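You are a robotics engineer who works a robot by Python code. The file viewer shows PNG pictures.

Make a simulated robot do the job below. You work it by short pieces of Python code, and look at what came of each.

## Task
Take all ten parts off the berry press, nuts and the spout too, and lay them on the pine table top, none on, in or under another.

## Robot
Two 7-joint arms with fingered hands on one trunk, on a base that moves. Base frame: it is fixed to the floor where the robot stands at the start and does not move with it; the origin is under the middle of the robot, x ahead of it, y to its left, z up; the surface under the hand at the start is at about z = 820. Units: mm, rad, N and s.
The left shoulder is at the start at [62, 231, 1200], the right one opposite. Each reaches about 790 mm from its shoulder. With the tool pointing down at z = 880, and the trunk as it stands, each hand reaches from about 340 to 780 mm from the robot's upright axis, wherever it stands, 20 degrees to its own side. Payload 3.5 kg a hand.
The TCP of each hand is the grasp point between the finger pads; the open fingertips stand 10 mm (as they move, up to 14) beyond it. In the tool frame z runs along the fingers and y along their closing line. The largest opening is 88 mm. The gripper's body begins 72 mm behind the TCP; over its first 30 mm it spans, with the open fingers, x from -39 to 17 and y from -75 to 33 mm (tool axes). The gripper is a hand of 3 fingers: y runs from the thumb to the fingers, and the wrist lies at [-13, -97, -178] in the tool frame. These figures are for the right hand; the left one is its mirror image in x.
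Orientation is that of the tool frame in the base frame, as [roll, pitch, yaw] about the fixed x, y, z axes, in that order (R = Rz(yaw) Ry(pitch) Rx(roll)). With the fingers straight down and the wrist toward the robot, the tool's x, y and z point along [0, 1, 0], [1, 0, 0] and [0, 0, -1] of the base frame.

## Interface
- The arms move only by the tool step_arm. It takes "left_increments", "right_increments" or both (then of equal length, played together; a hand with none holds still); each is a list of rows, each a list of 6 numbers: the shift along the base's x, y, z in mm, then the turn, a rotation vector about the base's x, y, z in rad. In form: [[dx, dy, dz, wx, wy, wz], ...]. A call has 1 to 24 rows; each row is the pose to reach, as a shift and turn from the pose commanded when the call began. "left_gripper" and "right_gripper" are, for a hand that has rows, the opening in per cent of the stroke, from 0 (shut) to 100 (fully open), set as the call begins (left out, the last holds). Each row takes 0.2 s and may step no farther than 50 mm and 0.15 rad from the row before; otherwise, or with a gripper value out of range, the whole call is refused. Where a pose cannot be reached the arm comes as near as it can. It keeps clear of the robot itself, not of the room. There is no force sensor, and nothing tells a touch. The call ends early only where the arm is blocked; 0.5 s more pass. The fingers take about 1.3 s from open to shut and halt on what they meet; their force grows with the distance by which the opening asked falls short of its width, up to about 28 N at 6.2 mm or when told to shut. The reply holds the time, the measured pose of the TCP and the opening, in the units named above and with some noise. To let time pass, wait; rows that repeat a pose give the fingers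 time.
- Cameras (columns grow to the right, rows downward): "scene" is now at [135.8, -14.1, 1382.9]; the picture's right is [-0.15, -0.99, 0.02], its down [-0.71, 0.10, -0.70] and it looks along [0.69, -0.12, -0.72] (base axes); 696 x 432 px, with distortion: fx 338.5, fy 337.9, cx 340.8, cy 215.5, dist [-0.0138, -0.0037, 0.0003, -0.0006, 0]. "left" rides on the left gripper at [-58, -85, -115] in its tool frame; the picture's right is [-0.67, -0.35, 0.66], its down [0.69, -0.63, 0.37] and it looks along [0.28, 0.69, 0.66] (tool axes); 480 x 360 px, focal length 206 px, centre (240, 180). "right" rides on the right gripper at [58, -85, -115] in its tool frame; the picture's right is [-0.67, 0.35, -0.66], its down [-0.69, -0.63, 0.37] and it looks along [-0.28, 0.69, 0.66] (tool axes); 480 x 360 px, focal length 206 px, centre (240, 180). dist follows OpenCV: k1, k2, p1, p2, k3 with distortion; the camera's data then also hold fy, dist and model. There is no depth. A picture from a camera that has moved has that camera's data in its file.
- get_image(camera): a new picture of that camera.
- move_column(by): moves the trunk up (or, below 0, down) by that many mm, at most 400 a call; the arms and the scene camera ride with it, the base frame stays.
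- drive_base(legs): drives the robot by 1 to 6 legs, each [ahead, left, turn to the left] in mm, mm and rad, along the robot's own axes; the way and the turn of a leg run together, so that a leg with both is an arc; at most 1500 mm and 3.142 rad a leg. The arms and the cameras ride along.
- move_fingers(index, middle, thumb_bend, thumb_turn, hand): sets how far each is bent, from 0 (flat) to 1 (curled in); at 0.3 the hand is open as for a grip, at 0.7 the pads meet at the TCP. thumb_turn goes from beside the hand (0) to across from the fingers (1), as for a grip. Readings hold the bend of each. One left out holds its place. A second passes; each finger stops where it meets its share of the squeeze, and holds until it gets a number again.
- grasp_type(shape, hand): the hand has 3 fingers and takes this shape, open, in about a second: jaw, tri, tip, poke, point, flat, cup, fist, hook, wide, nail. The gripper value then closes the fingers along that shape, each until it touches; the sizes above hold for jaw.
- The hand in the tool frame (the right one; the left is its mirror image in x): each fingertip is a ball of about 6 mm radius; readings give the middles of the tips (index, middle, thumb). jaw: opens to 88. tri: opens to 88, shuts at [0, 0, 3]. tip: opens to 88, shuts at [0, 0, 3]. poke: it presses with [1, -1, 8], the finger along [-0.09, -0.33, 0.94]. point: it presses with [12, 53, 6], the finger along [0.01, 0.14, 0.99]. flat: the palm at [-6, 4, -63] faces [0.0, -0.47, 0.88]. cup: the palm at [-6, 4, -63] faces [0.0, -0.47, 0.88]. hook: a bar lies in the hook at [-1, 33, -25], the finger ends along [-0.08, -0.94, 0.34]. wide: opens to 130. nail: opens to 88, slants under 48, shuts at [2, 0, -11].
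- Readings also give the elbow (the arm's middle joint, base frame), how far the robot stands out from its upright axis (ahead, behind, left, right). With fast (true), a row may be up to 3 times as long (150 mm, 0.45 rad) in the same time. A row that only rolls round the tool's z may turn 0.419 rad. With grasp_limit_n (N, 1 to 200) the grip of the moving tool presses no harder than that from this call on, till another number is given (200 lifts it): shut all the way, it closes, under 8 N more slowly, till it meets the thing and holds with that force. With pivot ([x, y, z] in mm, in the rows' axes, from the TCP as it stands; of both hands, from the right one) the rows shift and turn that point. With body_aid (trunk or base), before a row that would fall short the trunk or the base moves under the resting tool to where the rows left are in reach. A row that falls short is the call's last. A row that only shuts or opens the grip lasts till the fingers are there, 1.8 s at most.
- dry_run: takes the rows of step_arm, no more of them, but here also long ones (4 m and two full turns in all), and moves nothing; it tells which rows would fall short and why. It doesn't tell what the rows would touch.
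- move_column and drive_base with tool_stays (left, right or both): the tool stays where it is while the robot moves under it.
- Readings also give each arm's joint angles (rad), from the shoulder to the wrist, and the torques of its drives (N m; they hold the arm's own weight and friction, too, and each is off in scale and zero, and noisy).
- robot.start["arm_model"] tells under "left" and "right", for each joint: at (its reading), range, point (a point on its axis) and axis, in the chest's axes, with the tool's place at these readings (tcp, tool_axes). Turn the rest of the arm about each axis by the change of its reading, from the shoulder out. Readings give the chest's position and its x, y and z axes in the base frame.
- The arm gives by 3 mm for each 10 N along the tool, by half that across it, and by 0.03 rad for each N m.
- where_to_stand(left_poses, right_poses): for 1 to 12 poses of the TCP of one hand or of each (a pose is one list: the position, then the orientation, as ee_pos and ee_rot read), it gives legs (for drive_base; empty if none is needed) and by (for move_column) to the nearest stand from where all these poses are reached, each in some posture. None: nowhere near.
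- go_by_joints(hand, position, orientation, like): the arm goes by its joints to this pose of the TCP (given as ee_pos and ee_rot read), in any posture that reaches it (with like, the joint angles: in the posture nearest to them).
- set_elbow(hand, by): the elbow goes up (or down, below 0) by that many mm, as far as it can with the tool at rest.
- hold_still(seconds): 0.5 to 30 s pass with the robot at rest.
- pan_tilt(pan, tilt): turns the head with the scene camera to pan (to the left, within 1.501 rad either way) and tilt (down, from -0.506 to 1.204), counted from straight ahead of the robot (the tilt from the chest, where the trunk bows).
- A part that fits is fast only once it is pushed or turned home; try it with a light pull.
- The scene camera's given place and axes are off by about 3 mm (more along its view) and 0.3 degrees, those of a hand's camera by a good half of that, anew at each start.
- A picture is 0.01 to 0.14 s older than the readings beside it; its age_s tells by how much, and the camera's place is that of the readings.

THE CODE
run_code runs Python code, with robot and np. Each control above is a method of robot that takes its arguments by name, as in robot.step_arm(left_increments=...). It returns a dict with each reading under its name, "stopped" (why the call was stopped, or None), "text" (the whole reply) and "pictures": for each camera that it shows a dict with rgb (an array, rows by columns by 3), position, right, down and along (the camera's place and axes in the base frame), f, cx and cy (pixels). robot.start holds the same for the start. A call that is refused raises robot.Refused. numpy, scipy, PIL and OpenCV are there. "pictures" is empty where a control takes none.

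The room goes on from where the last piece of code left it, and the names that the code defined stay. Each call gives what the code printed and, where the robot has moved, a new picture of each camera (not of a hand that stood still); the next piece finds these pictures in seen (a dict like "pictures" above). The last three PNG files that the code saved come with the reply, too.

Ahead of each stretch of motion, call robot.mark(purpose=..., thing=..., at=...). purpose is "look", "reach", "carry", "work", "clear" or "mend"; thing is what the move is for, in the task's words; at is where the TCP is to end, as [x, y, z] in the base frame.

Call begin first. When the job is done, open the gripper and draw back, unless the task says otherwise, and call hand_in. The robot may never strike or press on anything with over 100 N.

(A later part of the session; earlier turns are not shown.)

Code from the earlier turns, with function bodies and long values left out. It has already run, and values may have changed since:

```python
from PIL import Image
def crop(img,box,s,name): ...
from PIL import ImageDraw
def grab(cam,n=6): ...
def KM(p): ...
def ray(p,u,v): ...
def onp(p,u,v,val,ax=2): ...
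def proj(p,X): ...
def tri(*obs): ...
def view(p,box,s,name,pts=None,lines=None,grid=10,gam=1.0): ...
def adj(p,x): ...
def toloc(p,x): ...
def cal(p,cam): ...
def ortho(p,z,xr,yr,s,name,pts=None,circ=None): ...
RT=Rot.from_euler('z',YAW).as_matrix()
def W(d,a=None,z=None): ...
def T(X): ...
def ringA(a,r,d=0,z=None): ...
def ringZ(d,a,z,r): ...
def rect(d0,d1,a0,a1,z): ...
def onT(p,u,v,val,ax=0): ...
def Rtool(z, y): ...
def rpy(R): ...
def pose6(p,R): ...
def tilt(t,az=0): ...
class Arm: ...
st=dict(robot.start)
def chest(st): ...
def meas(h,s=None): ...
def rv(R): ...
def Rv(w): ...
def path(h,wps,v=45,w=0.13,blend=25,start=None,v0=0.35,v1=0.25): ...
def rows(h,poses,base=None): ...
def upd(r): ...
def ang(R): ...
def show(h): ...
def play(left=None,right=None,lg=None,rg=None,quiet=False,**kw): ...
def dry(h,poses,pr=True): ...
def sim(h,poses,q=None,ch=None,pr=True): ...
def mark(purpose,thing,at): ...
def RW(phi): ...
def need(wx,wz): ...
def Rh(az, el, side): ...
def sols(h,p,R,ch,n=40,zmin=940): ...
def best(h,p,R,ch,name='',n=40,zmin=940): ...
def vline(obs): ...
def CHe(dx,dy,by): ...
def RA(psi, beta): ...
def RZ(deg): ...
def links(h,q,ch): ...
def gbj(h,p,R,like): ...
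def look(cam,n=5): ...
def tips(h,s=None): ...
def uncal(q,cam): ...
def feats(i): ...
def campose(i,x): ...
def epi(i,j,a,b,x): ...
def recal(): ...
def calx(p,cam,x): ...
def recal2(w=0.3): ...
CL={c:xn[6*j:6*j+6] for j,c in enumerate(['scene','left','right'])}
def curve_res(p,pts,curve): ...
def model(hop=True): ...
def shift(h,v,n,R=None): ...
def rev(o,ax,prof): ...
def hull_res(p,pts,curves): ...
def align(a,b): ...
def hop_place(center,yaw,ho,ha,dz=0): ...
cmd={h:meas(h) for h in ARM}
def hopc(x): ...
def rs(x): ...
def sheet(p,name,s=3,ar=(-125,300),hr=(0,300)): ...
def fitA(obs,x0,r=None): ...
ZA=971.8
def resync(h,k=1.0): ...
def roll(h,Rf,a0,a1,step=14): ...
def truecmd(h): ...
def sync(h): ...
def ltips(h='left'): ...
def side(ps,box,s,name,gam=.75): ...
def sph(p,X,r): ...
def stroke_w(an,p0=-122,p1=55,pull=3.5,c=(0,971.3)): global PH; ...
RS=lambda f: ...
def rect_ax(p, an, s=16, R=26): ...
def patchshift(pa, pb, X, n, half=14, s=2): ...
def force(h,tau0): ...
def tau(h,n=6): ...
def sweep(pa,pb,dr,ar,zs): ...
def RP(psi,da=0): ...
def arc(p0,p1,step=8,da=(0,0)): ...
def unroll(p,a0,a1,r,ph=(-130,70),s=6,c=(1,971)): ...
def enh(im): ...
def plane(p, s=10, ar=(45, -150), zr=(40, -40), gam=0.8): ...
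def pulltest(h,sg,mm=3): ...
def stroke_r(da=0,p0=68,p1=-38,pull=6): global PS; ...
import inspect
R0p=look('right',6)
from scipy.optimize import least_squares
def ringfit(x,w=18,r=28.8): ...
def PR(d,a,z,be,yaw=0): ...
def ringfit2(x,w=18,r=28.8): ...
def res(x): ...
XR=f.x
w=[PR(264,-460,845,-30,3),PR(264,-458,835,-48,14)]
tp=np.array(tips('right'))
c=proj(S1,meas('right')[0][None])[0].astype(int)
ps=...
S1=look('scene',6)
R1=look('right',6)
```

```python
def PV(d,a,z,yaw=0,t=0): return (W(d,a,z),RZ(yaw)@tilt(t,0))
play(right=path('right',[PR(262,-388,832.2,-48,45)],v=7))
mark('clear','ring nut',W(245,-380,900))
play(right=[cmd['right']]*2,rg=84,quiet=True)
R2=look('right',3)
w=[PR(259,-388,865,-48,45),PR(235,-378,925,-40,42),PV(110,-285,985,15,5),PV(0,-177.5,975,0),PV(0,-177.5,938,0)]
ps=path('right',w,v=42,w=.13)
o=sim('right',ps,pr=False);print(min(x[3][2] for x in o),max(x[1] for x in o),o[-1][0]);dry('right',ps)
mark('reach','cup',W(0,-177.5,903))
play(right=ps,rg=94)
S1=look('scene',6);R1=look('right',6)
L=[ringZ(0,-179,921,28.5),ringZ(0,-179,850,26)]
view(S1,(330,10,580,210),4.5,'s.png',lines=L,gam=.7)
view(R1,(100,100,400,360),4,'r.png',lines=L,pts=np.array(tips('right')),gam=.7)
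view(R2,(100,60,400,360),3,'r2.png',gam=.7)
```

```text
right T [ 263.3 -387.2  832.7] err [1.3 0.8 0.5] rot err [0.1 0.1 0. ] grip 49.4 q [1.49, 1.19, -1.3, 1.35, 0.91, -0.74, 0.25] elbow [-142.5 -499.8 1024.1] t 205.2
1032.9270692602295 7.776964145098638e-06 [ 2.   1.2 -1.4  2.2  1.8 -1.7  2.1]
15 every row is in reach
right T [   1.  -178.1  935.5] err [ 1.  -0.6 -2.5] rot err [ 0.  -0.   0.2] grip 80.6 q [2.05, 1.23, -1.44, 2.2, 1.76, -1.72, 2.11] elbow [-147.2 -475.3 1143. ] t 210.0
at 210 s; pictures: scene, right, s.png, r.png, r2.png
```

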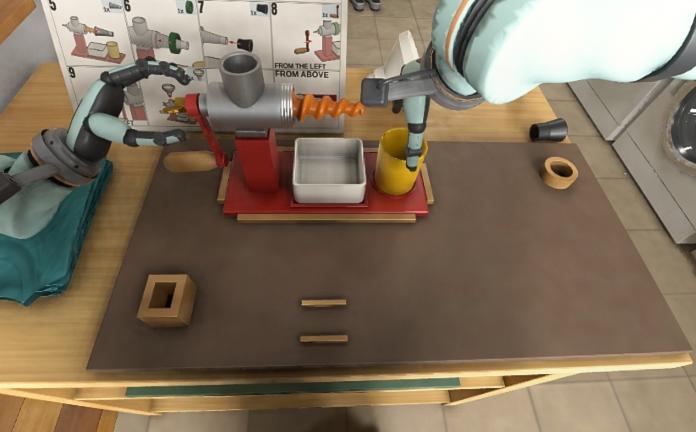

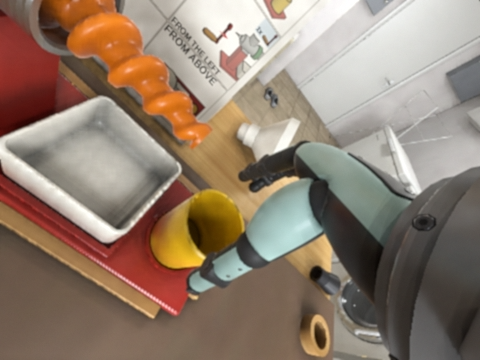

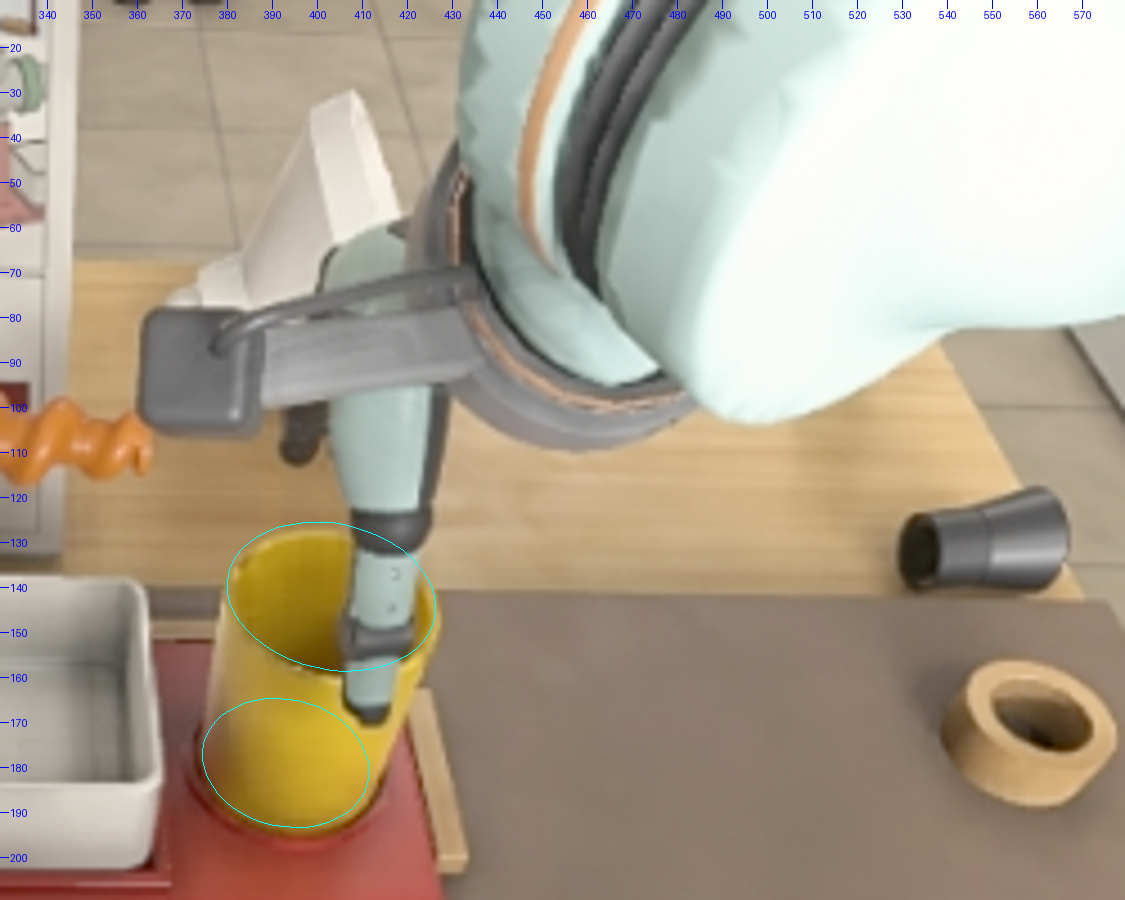

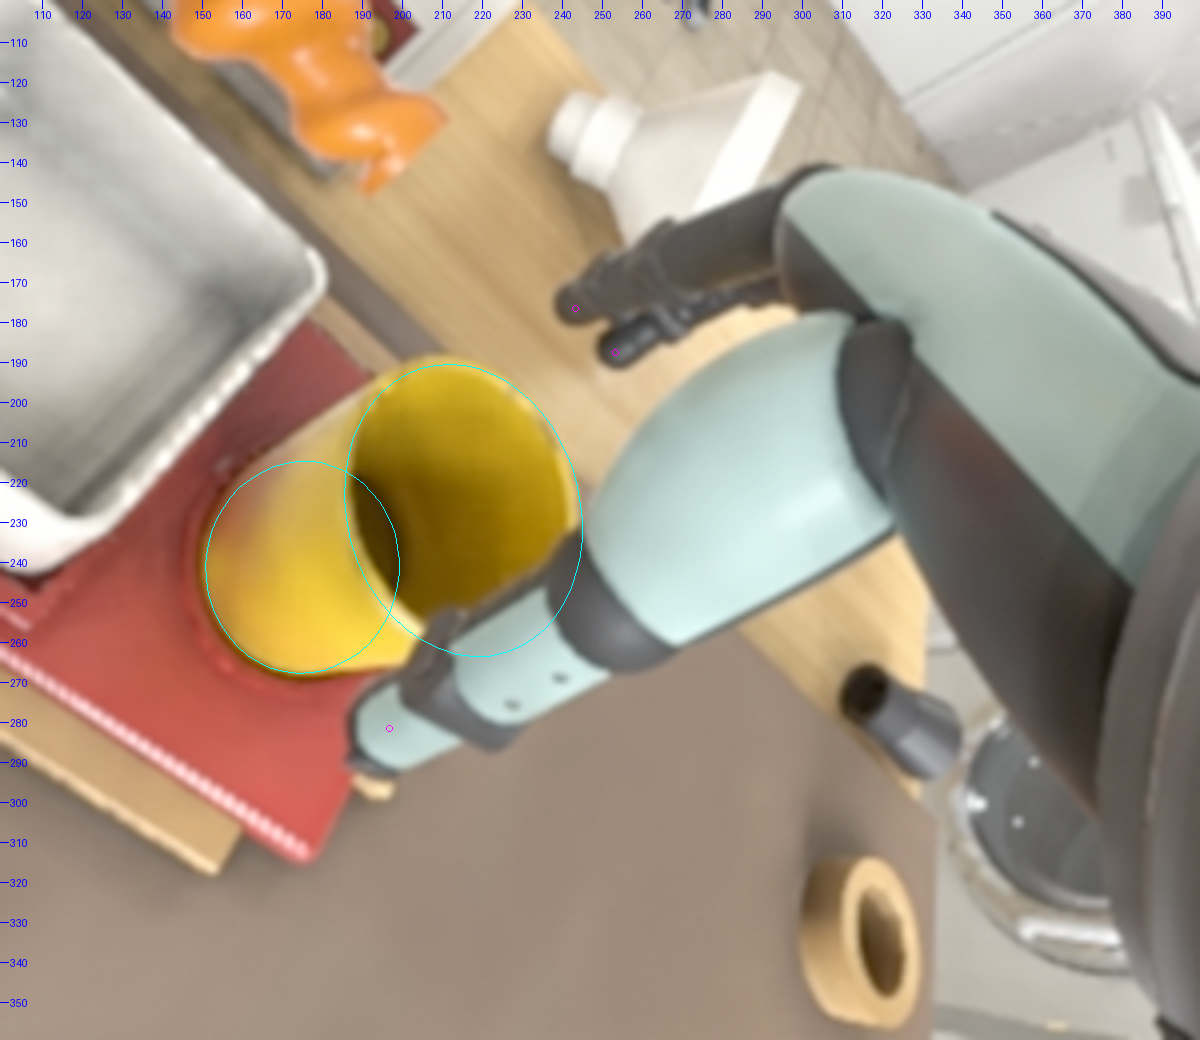

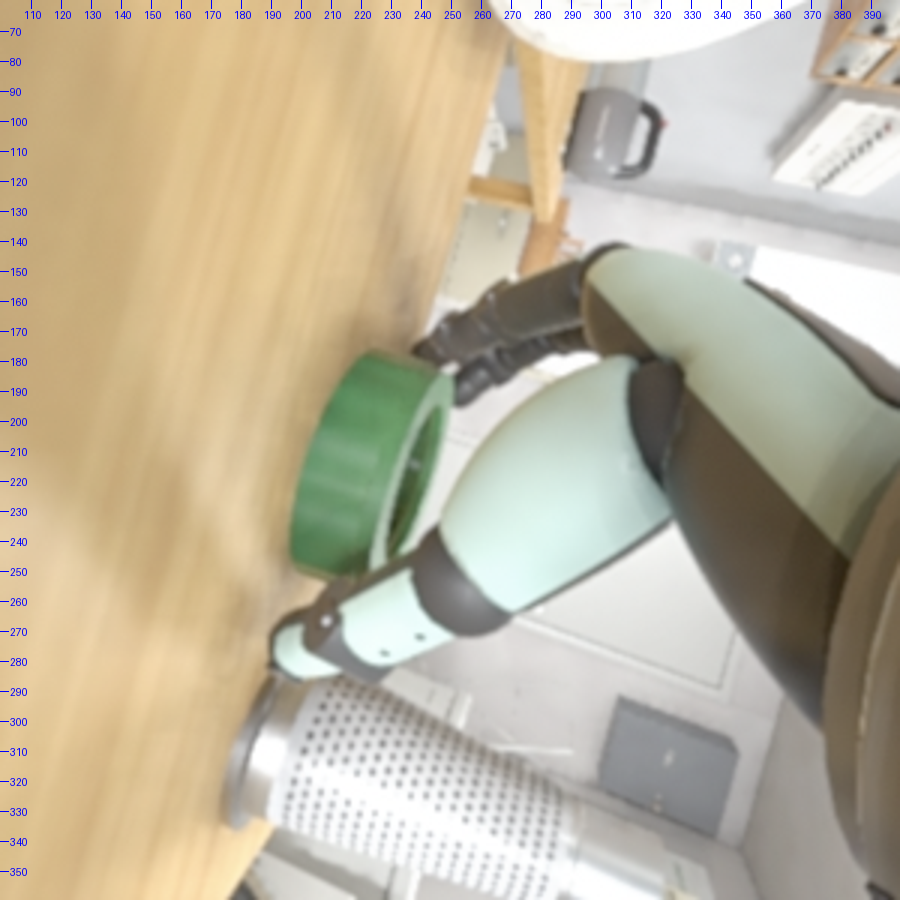

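```python
play(right=path('right',[PV(0,-176.3,903)],v=20),quiet=True)
play(right=[cmd['right']],rg=0,grasp_limit_n=12);ltips('right')
ZG=T(meas('right')[0])[2]
R2=look('right',3)
mark('carry','cup',W(190,-464,875))
play(right=path('right',[PV(0,-177,922)],v=10));ltips('right')
S1=look('scene',6);R1=look('right',6)
dz=T(meas('right')[0])[2]-ZG
L=[ringZ(0,-179,921+dz,28.5),ringZ(0,-179,848.5+dz,27)]
view(S1,(330,70,480,210),6,'s.png',lines=L,gam=.7)
view(R1,(120,120,340,320),5,'r.png',lines=L,pts=np.array(tips('right')),gam=.7)
print(ZG,dz)
```

```text
right T [   0.7 -175.4  903.2] err [0.7 0.9 0.2] rot err [ 0.  -0.   0.2] grip 51.2 q [1.98, 1.2, -1.47, 2.22, 1.66, -1.69, 2.15] elbow [-139.7 -469.1 1125.4] t 213.3
[[5.7, 30.1, 2.7], [-10.3, 33.0, 2.7], [-0.3, -32.9, 3.1]] [array([  30.8, -169.6,  900.5]), array([  33.7, -185.6,  900.5]), array([ -32.2, -175.8,  900.1])]
right T [  -0.1 -177.7  922.7] err [-0.1 -0.7  0.7] rot err [ 0.  -0.   0.2] grip 50.7 q [2.02, 1.22, -1.45, 2.22, 1.72, -1.71, 2.13] elbow [-146.9 -474.3 1133.9] t 214.4
[[5.7, 30.1, 2.7], [-10.3, 33.0, 2.7], [0.0, -33.4, 2.2]] [array([  30. , -171.9,  920. ]), array([  33. , -187.9,  920. ]), array([ -33.5, -177.8,  920.5])]
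903.2 19.5
at 214 s; pictures: scene, right, s.png, r.png
```

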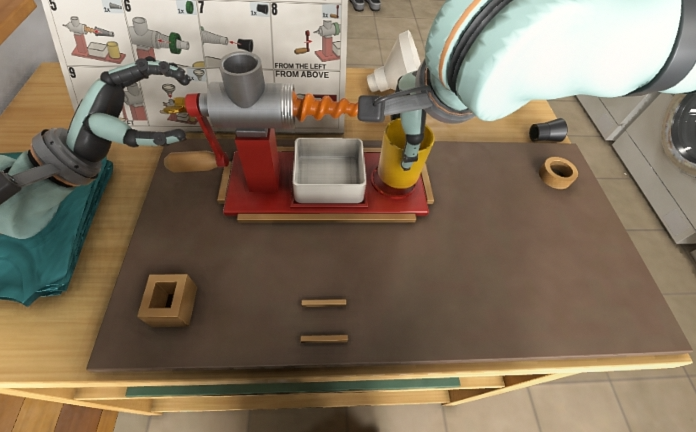

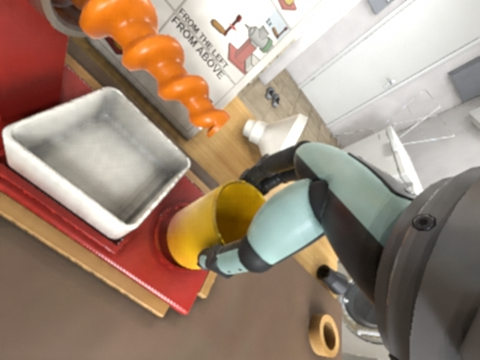

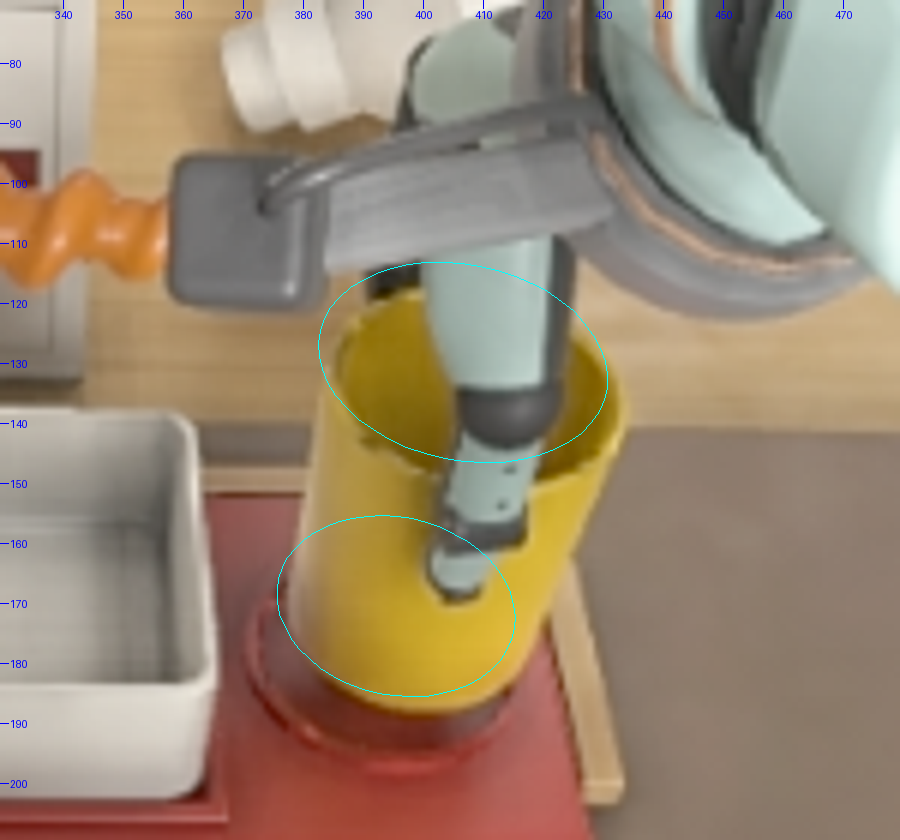

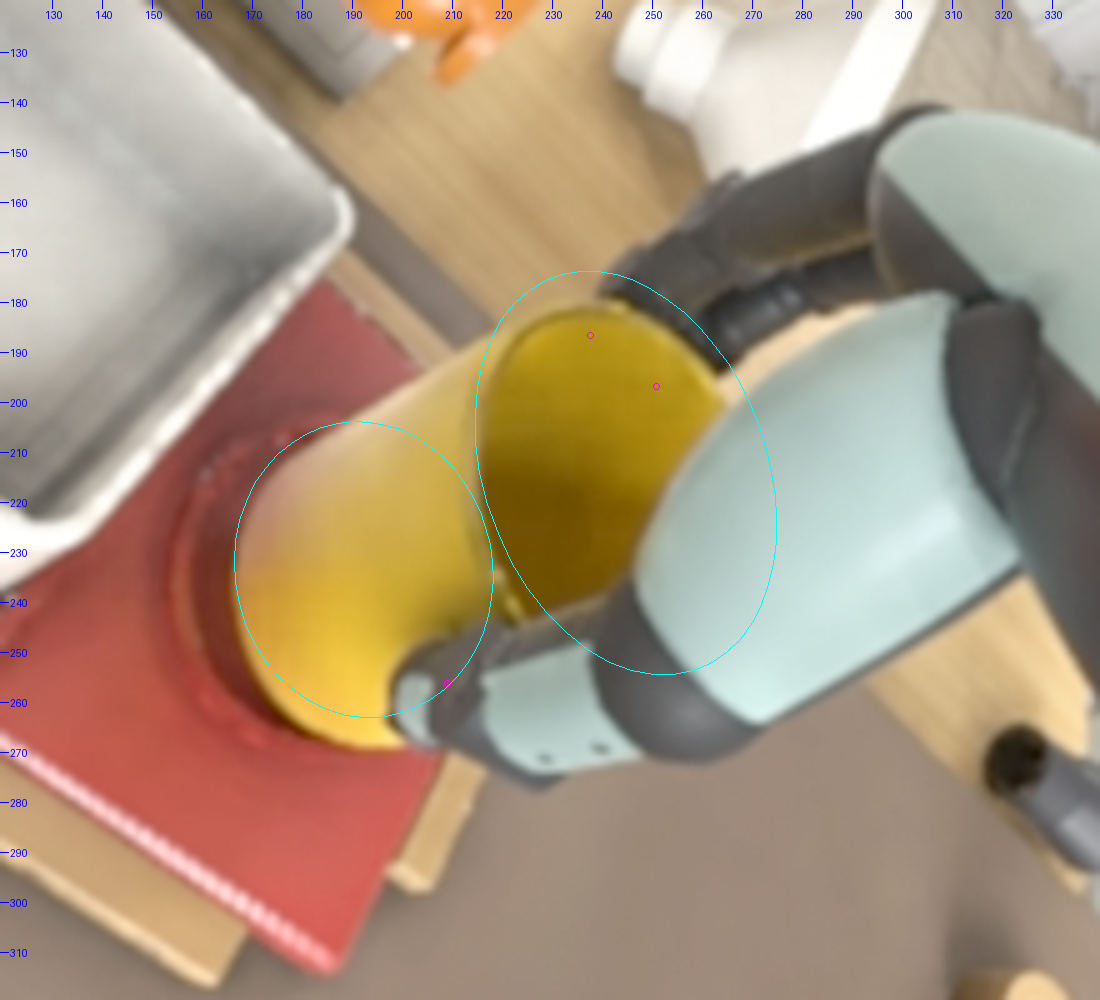

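```python
def cupm(x): return rev(W(x[0],x[1],x[2]),RT@np.array([x[3],x[4],1]),[(0,x[6]),(x[5],28.5)])
def res(x):
    c=cupm(x)
    return np.r_[hull_res(S1,[(383.5,132),(381,150),(378,172),(385,183.5),(399,188.3),(412,185),(418.5,177),(427,157),(433.8,138)],c),
      curve_res(S1,[(386,127),(392,120.5),(391,143),(401,148.5),(421,149.5),(432,130)],c[1]),
      hull_res(R1,[(215,188),(200,197),(180,209),(168,225),(167,245),(178,263),(193,269)],c),
      curve_res(R1,[(236,180),(252,184),(264,198),(216,205),(216,225),(222,243)],c[1]),(x[5]-72.5)*.3,(x[6]-27)*.5]
f=least_squares(res,[-2,-182,866,0,0,72.5,27],x_scale=[1,1,1,.03,.03,1,1],jac=lambda x:np.array([(res(x+e)-res(x-e))/(2*e.sum()) for e in np.diag([.3,.3,.3,.01,.01,.3,.3])]).T,loss='soft_l1')
print([round(float(v),3) for v in f.x],f.fun.round(1))
w=[PV(8,-190,935,3),PV(150,-400,925,38),PV(187,-462,905,50),PV(187,-462,880,50)]
ps=path('right',w,v=34,w=.1)
o=sim('right',ps,pr=False);print(min(x[3][2] for x in o),max(x[1] for x in o),o[-1][0]);dry('right',ps)
```

```text
[-1.305, -182.381, 866.909, -0.017, 0.0, 70.915, 28.683] [-1.2  0.2  0.9 -0.2 -0.2  0.3  0.2 -0.7 -0.7  0.2  0.9  0.8  0.5  0.3
  0.2 -1.6 -1.  -0.1  0.3  0.1 -0.1 -0.2  0.3  0.7  0.7  1.6  0.7  0.6
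 -0.5  0.8]
1028.0444251195443 0.03704748004669554 [ 1.4  1.2 -0.8  0.7  2.4 -1.6 -0.5]
13 every row is in reach
at 214 s; pictures: scene
```

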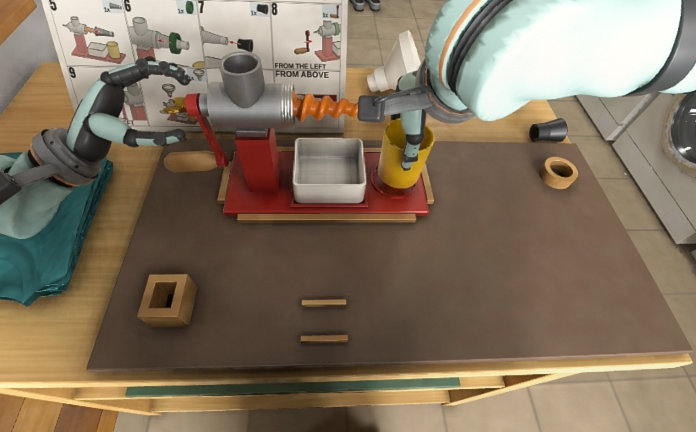

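```python
w=[PV(8,-190,935,3),PV(150,-398,922,38),PV(186,-459,903,48),PV(186,-459,875.3,48)]
ps=path('right',w,v=34,w=.1,v1=.12)
print([T(p).round().tolist() for p,R in ps])
play(right=ps);ltips('right')
S1=look('scene',6);R1=look('right',6)
view(S1,(440,20,600,170),6,'s.png',gam=.7)
view(R1,(100,100,340,340),4,'r.png',lines=[ringZ(189,-463,820,28.5)],gam=.7)
```

```text
[[8.0, -189.0, 931.0], [24.0, -214.0, 934.0], [43.0, -241.0, 932.0], [62.0, -269.0, 930.0], [81.0, -297.0, 928.0], [100.0, -325.0, 927.0], [119.0, -353.0, 925.0], [138.0, -380.0, 923.0], [156.0, -408.0, 918.0], [172.0, -435.0, 910.0], [183.0, -454.0, 898.0], [186.0, -459.0, 884.0], [186.0, -459.0, 875.0]]
right T [ 184.4 -458.1  876.5] err [-1.6  0.9  1.2] rot err [-0.  -0.2 -0.2] grip 51.1 q [1.49, 1.28, -1.07, 0.86, 2.46, -1.38, -0.5] elbow [-159.4 -519.5 1044.3] t 217.4
[[5.7, 30.1, 2.7], [-9.0, 32.2, 2.8], [0.2, -34.3, 2.9]] [array([ 200.4, -431.9,  873.8]), array([ 212.7, -440.3,  873.8]), array([ 161.3, -483.4,  873.5])]
at 217 s; pictures: scene, right, s.png, r.png
```

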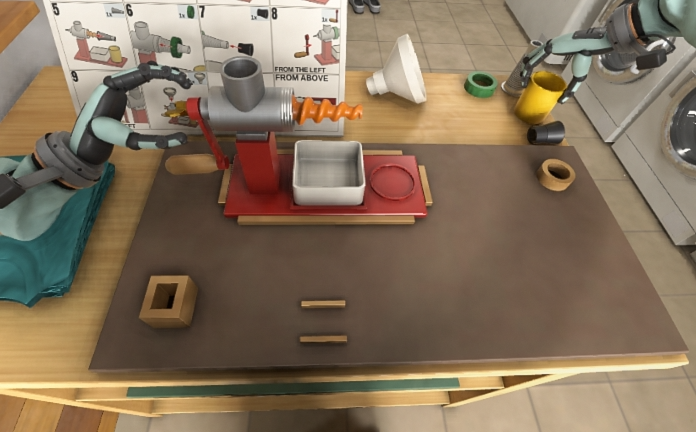

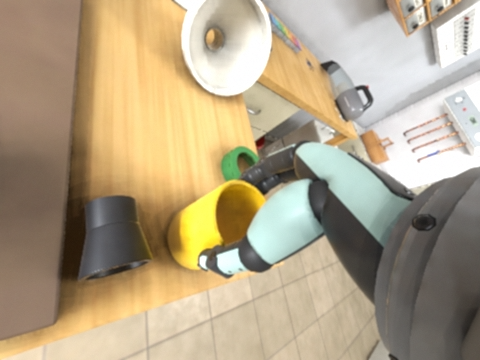

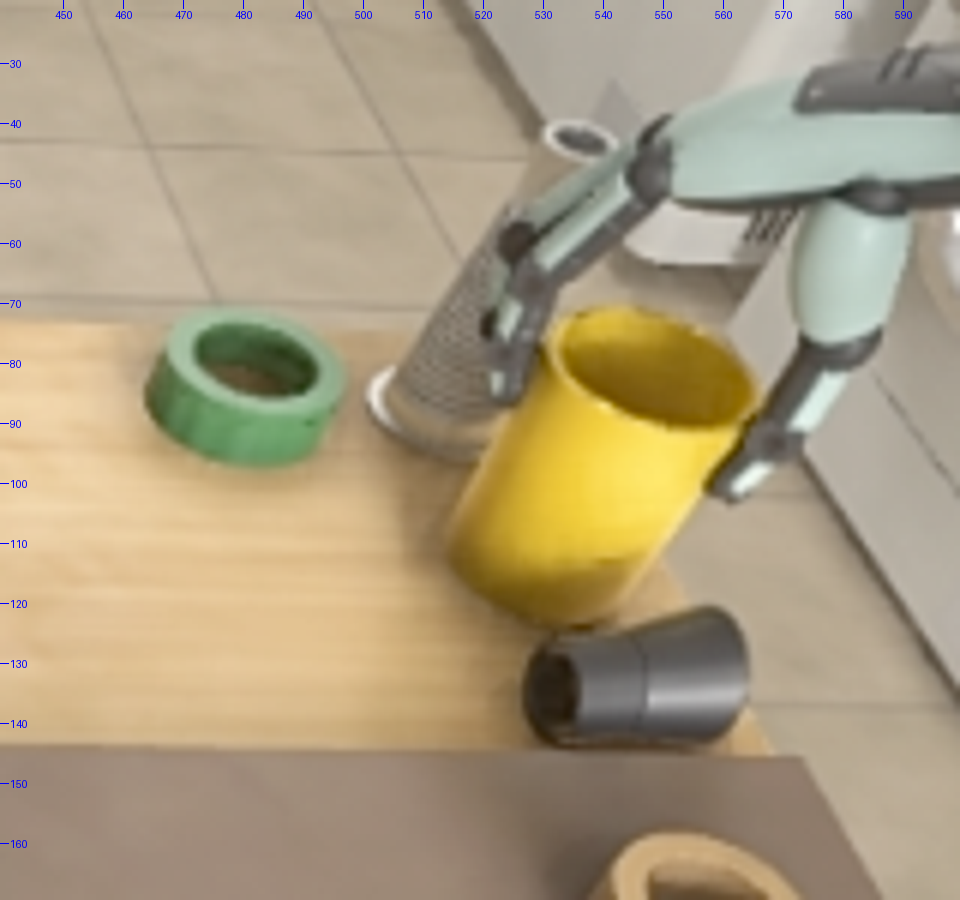

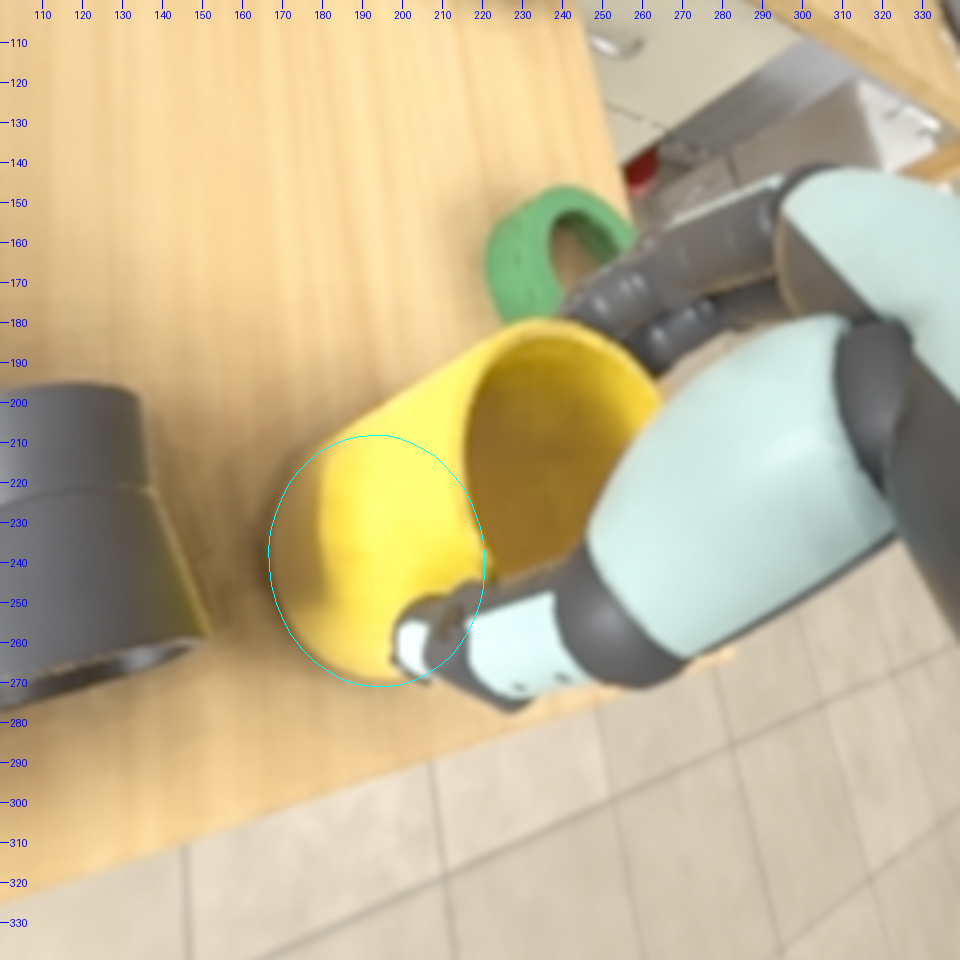

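```python
im=plane(S1,7,(95,-135),(45,-45))
I=Image.fromarray(im);d=ImageDraw.Draw(I)
for a in range(90,-135,-10):
    x=(95-a)*7;d.line([(x,0),(x,10)],fill=(0,0,255));d.text((x-8,12),str(a),fill=(0,0,255))
for z in range(-40,41,10):
    y=(45-z)*7;d.line([(0,y),(10,y)],fill=(0,0,255));d.text((12,y-5),str(z),fill=(0,0,255))
I.save('s.png');print(T(S1['position']))
SA0=S1
for be in (0,15,30):
    best('right',W(0,-72,971.8),RA(0,be),chest(st),name=f'be {be}',n=14)
```

```text
[-304.4  -80.2 1215.9]
be 0 1 0.01 [1.66, 0.63, -0.77, 1.92, 2.85, 2.76, -2.94] [ -83. -341. 1021.]
be 0 -1 0.53 [1.83, 0.76, -1.0, 1.93, 1.96, -2.33, 2.4] [ -87. -363. 1077.]
be 15 1 0.25 [2.72, 0.91, -2.16, 2.05, -1.92, 0.89, -1.45] [-190. -366. 1276.]
be 30 1 0.15 [1.49, 0.92, -0.73, 2.14, -2.72, 1.81, -2.01] [-109. -437. 1008.]
be 30 -1 0.37 [1.52, 0.95, -0.77, 2.14, 1.56, -1.77, 2.27] [-110. -441. 1018.]
at 217 s; pictures: s.png
```

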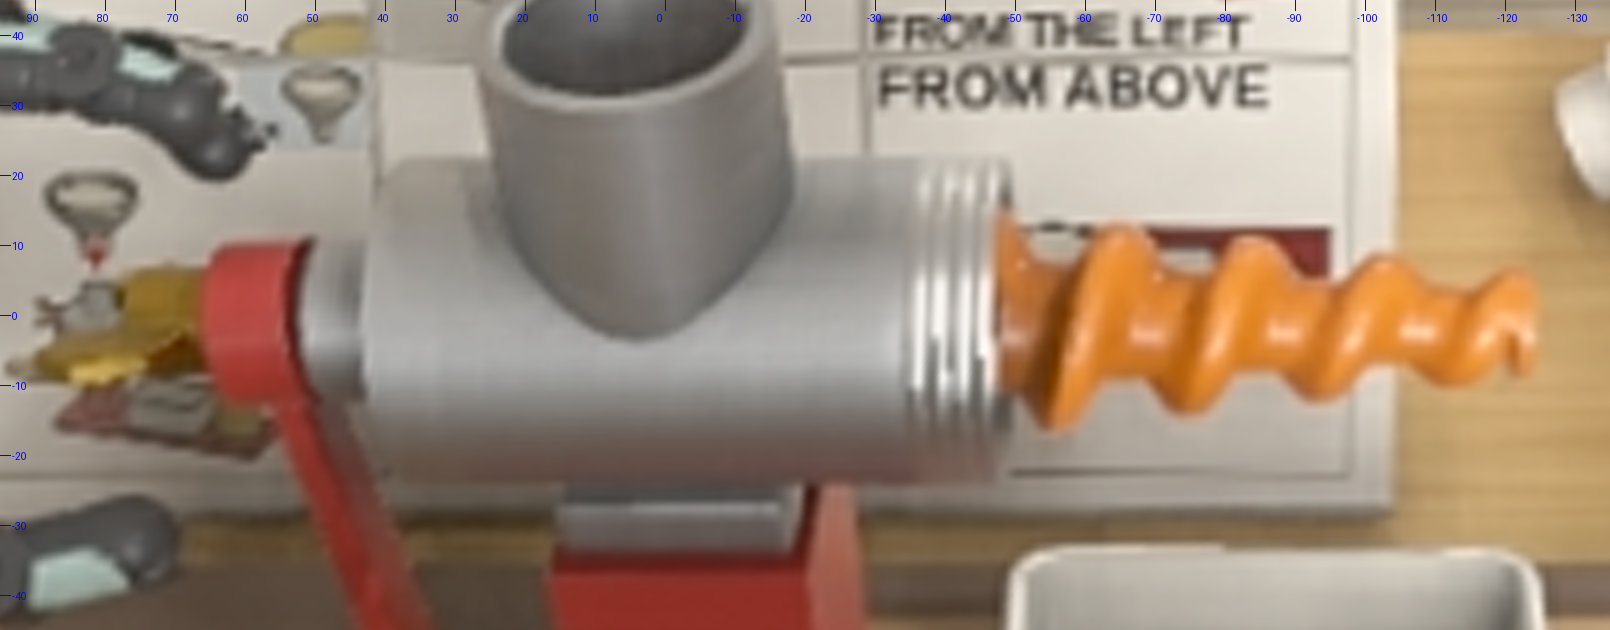

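```python
mark('clear','cup',W(180,-450,940))
play(right=[cmd['right']]*2,rg=88,quiet=True)
w=[PV(185,-458,925,48),PV(150,-400,975,35),PR(10,-110,1020,8,2),PR(0.5,-73,1005,10),PR(0.5,-70.5,978,10)]
ps=path('right',w,v=44,w=.13)
o=sim('right',ps,pr=False);print(min(x[3][2] for x in o),max(x[1] for x in o),o[-1][0]);dry('right',ps)
mark('reach','auger',W(0.5,-70.5,973))
play(right=ps[:4],quiet=True);play(right=ps[4:],rg=52)
S1=look('scene',6);R1=look('right',6)
hel=lambda ph:W(np.array([[-(15.5+(a+58.5)*.115)*np.cos(t),a,ZA+(15.5+(a+58.5)*.115)*np.sin(t)] for a in np.arange(-50,-125,-.5) for t in [(ph-a)/18.7*2*np.pi]]))
view(S1,(160,30,400,190),5,'s.png',lines=[hel(-61.2)],gam=.7)
view(R1,(130,110,350,320),5,'r.png',lines=[hel(-61.2),ringA(-50.5,23)],pts=np.array(tips('right')),gam=.7)
```

```text
1047.4430031737184 0.03810011034648206 [ 2.1  1.  -1.3  2.   1.8 -1.7  2.3]
14 every row is in reach
right T [  1.7 -71.2 979.2] err [ 1.2 -0.7  1.2] rot err [0.  0.2 0.1] grip 44.6 q [2.25, 1.0, -1.5, 2.01, 1.81, -1.57, 2.21] elbow [-132.7 -401.8 1179.4] t 223.2
at 223 s; pictures: scene, right, s.png, r.png
```

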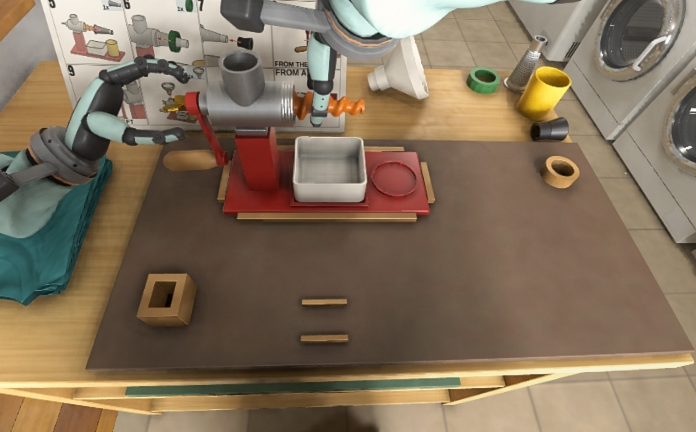

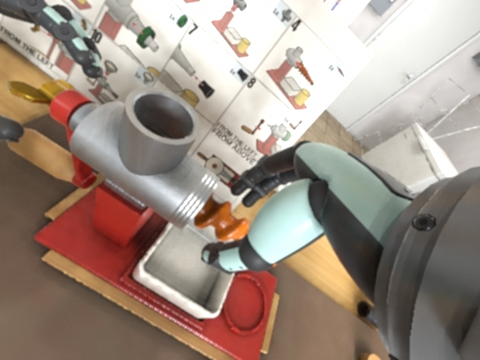

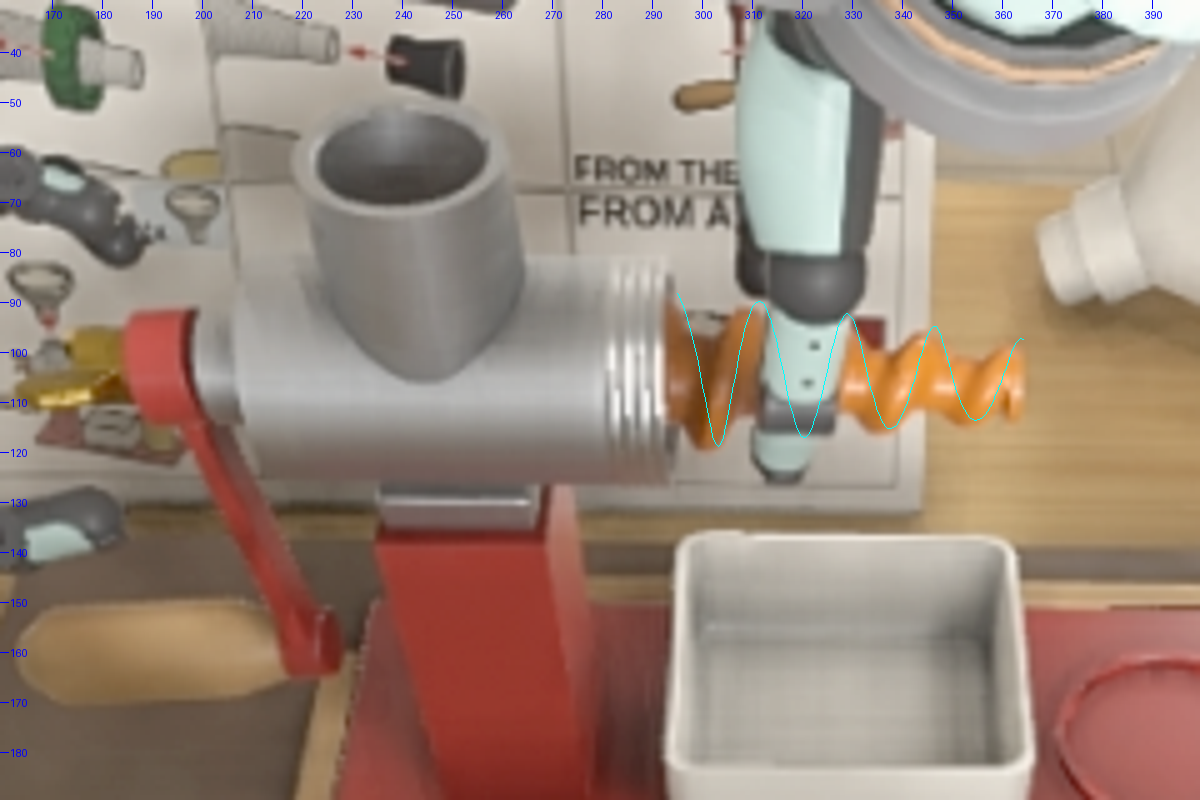

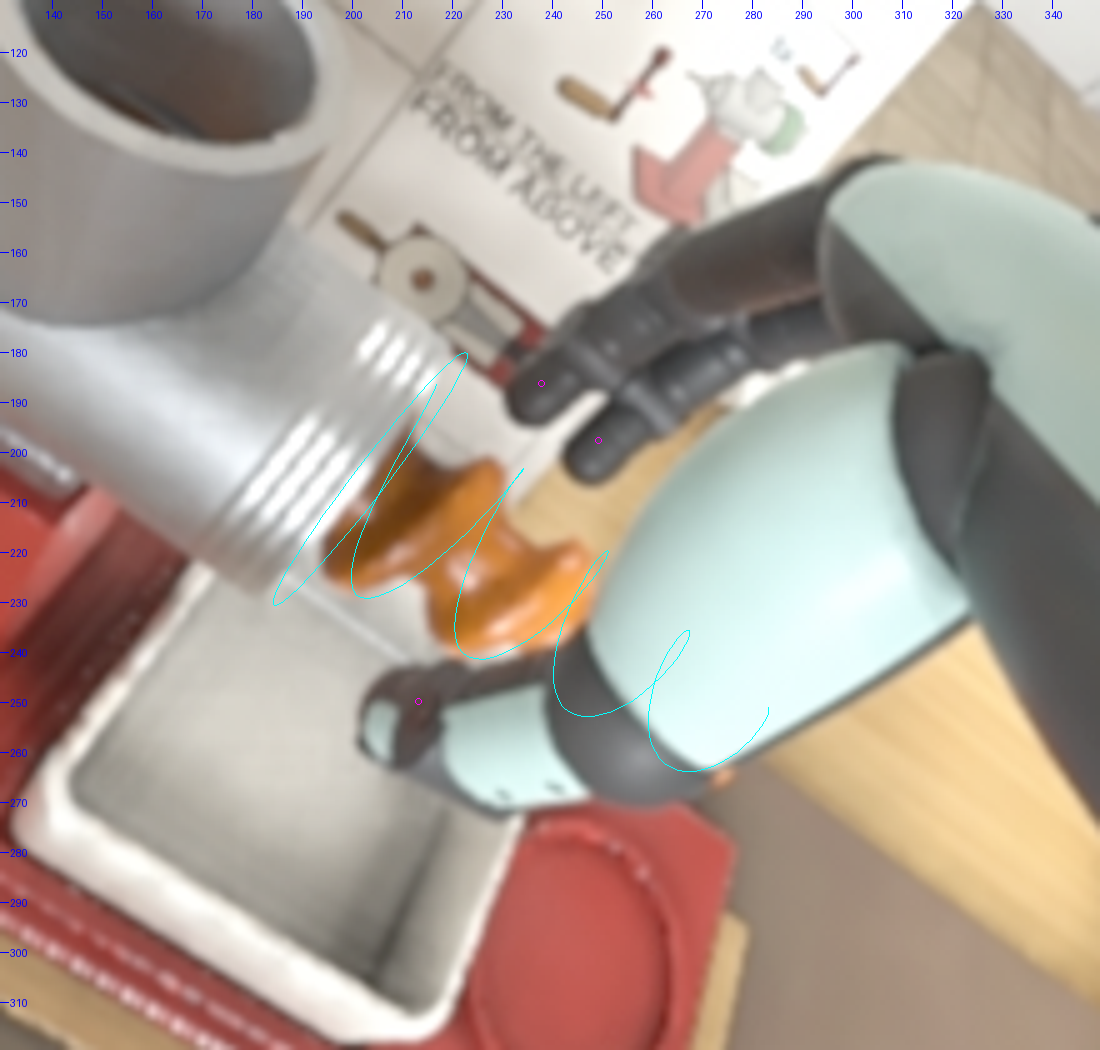

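```python
play(right=[PR(0.3,-68.5,975,10),PR(0.3,-68.5,973.5,10)],quiet=True)
play(right=[cmd['right']],rg=0,grasp_limit_n=25);ltips('right')
show('left');ltips()
S1=look('scene',6);R1=look('right',6);L1=look('left',6)
view(S1,(130,30,400,190),4.5,'s.png',gam=.7)
view(R1,(0,50,300,300),4,'r.png',gam=.7)
view(L1,(190,160,330,280),8,'l.png',pts=np.array(tips('left')),lines=[ringA(62,11),ringA(75,7.5)],gam=.7)
```

```text
right T [ -0.7 -69.1 973.8] err [-1.  -0.6  0.3] rot err [0.  0.1 0.2] grip 20.2 q [2.24, 0.99, -1.5, 2.01, 1.8, -1.57, 2.22] elbow [-130.7 -399.  1176.8] t 225.6
[[0.9, 16.3, 3.0], [-10.1, 14.6, 3.2], [-0.8, -17.7, 2.1]] [array([ 15.6, -67.6, 971. ]), array([ 13.9, -78.4, 968.9]), array([-18.4, -69.6, 971.6])]
left T [ -1.7  76.9 971.3] err [-1.7  0.9  0. ] rot err [-0.1  0.1  0.2] grip 51.8 q [1.08, 1.29, -0.99, 1.89, -2.09, -0.68, -1.37] elbow [-304.3  418.6  974.4] t 225.6
[[-4.9, 31.8, 3.6], [9.7, 31.0, 2.8], [-0.1, -32.1, 2.7]] [array([ 22.8,  73.4, 992.3]), array([ 29.8,  74.2, 979.5]), array([-29. ,  74.1, 954.4])]
at 226 s; pictures: scene, right, s.png, r.png, l.png
```

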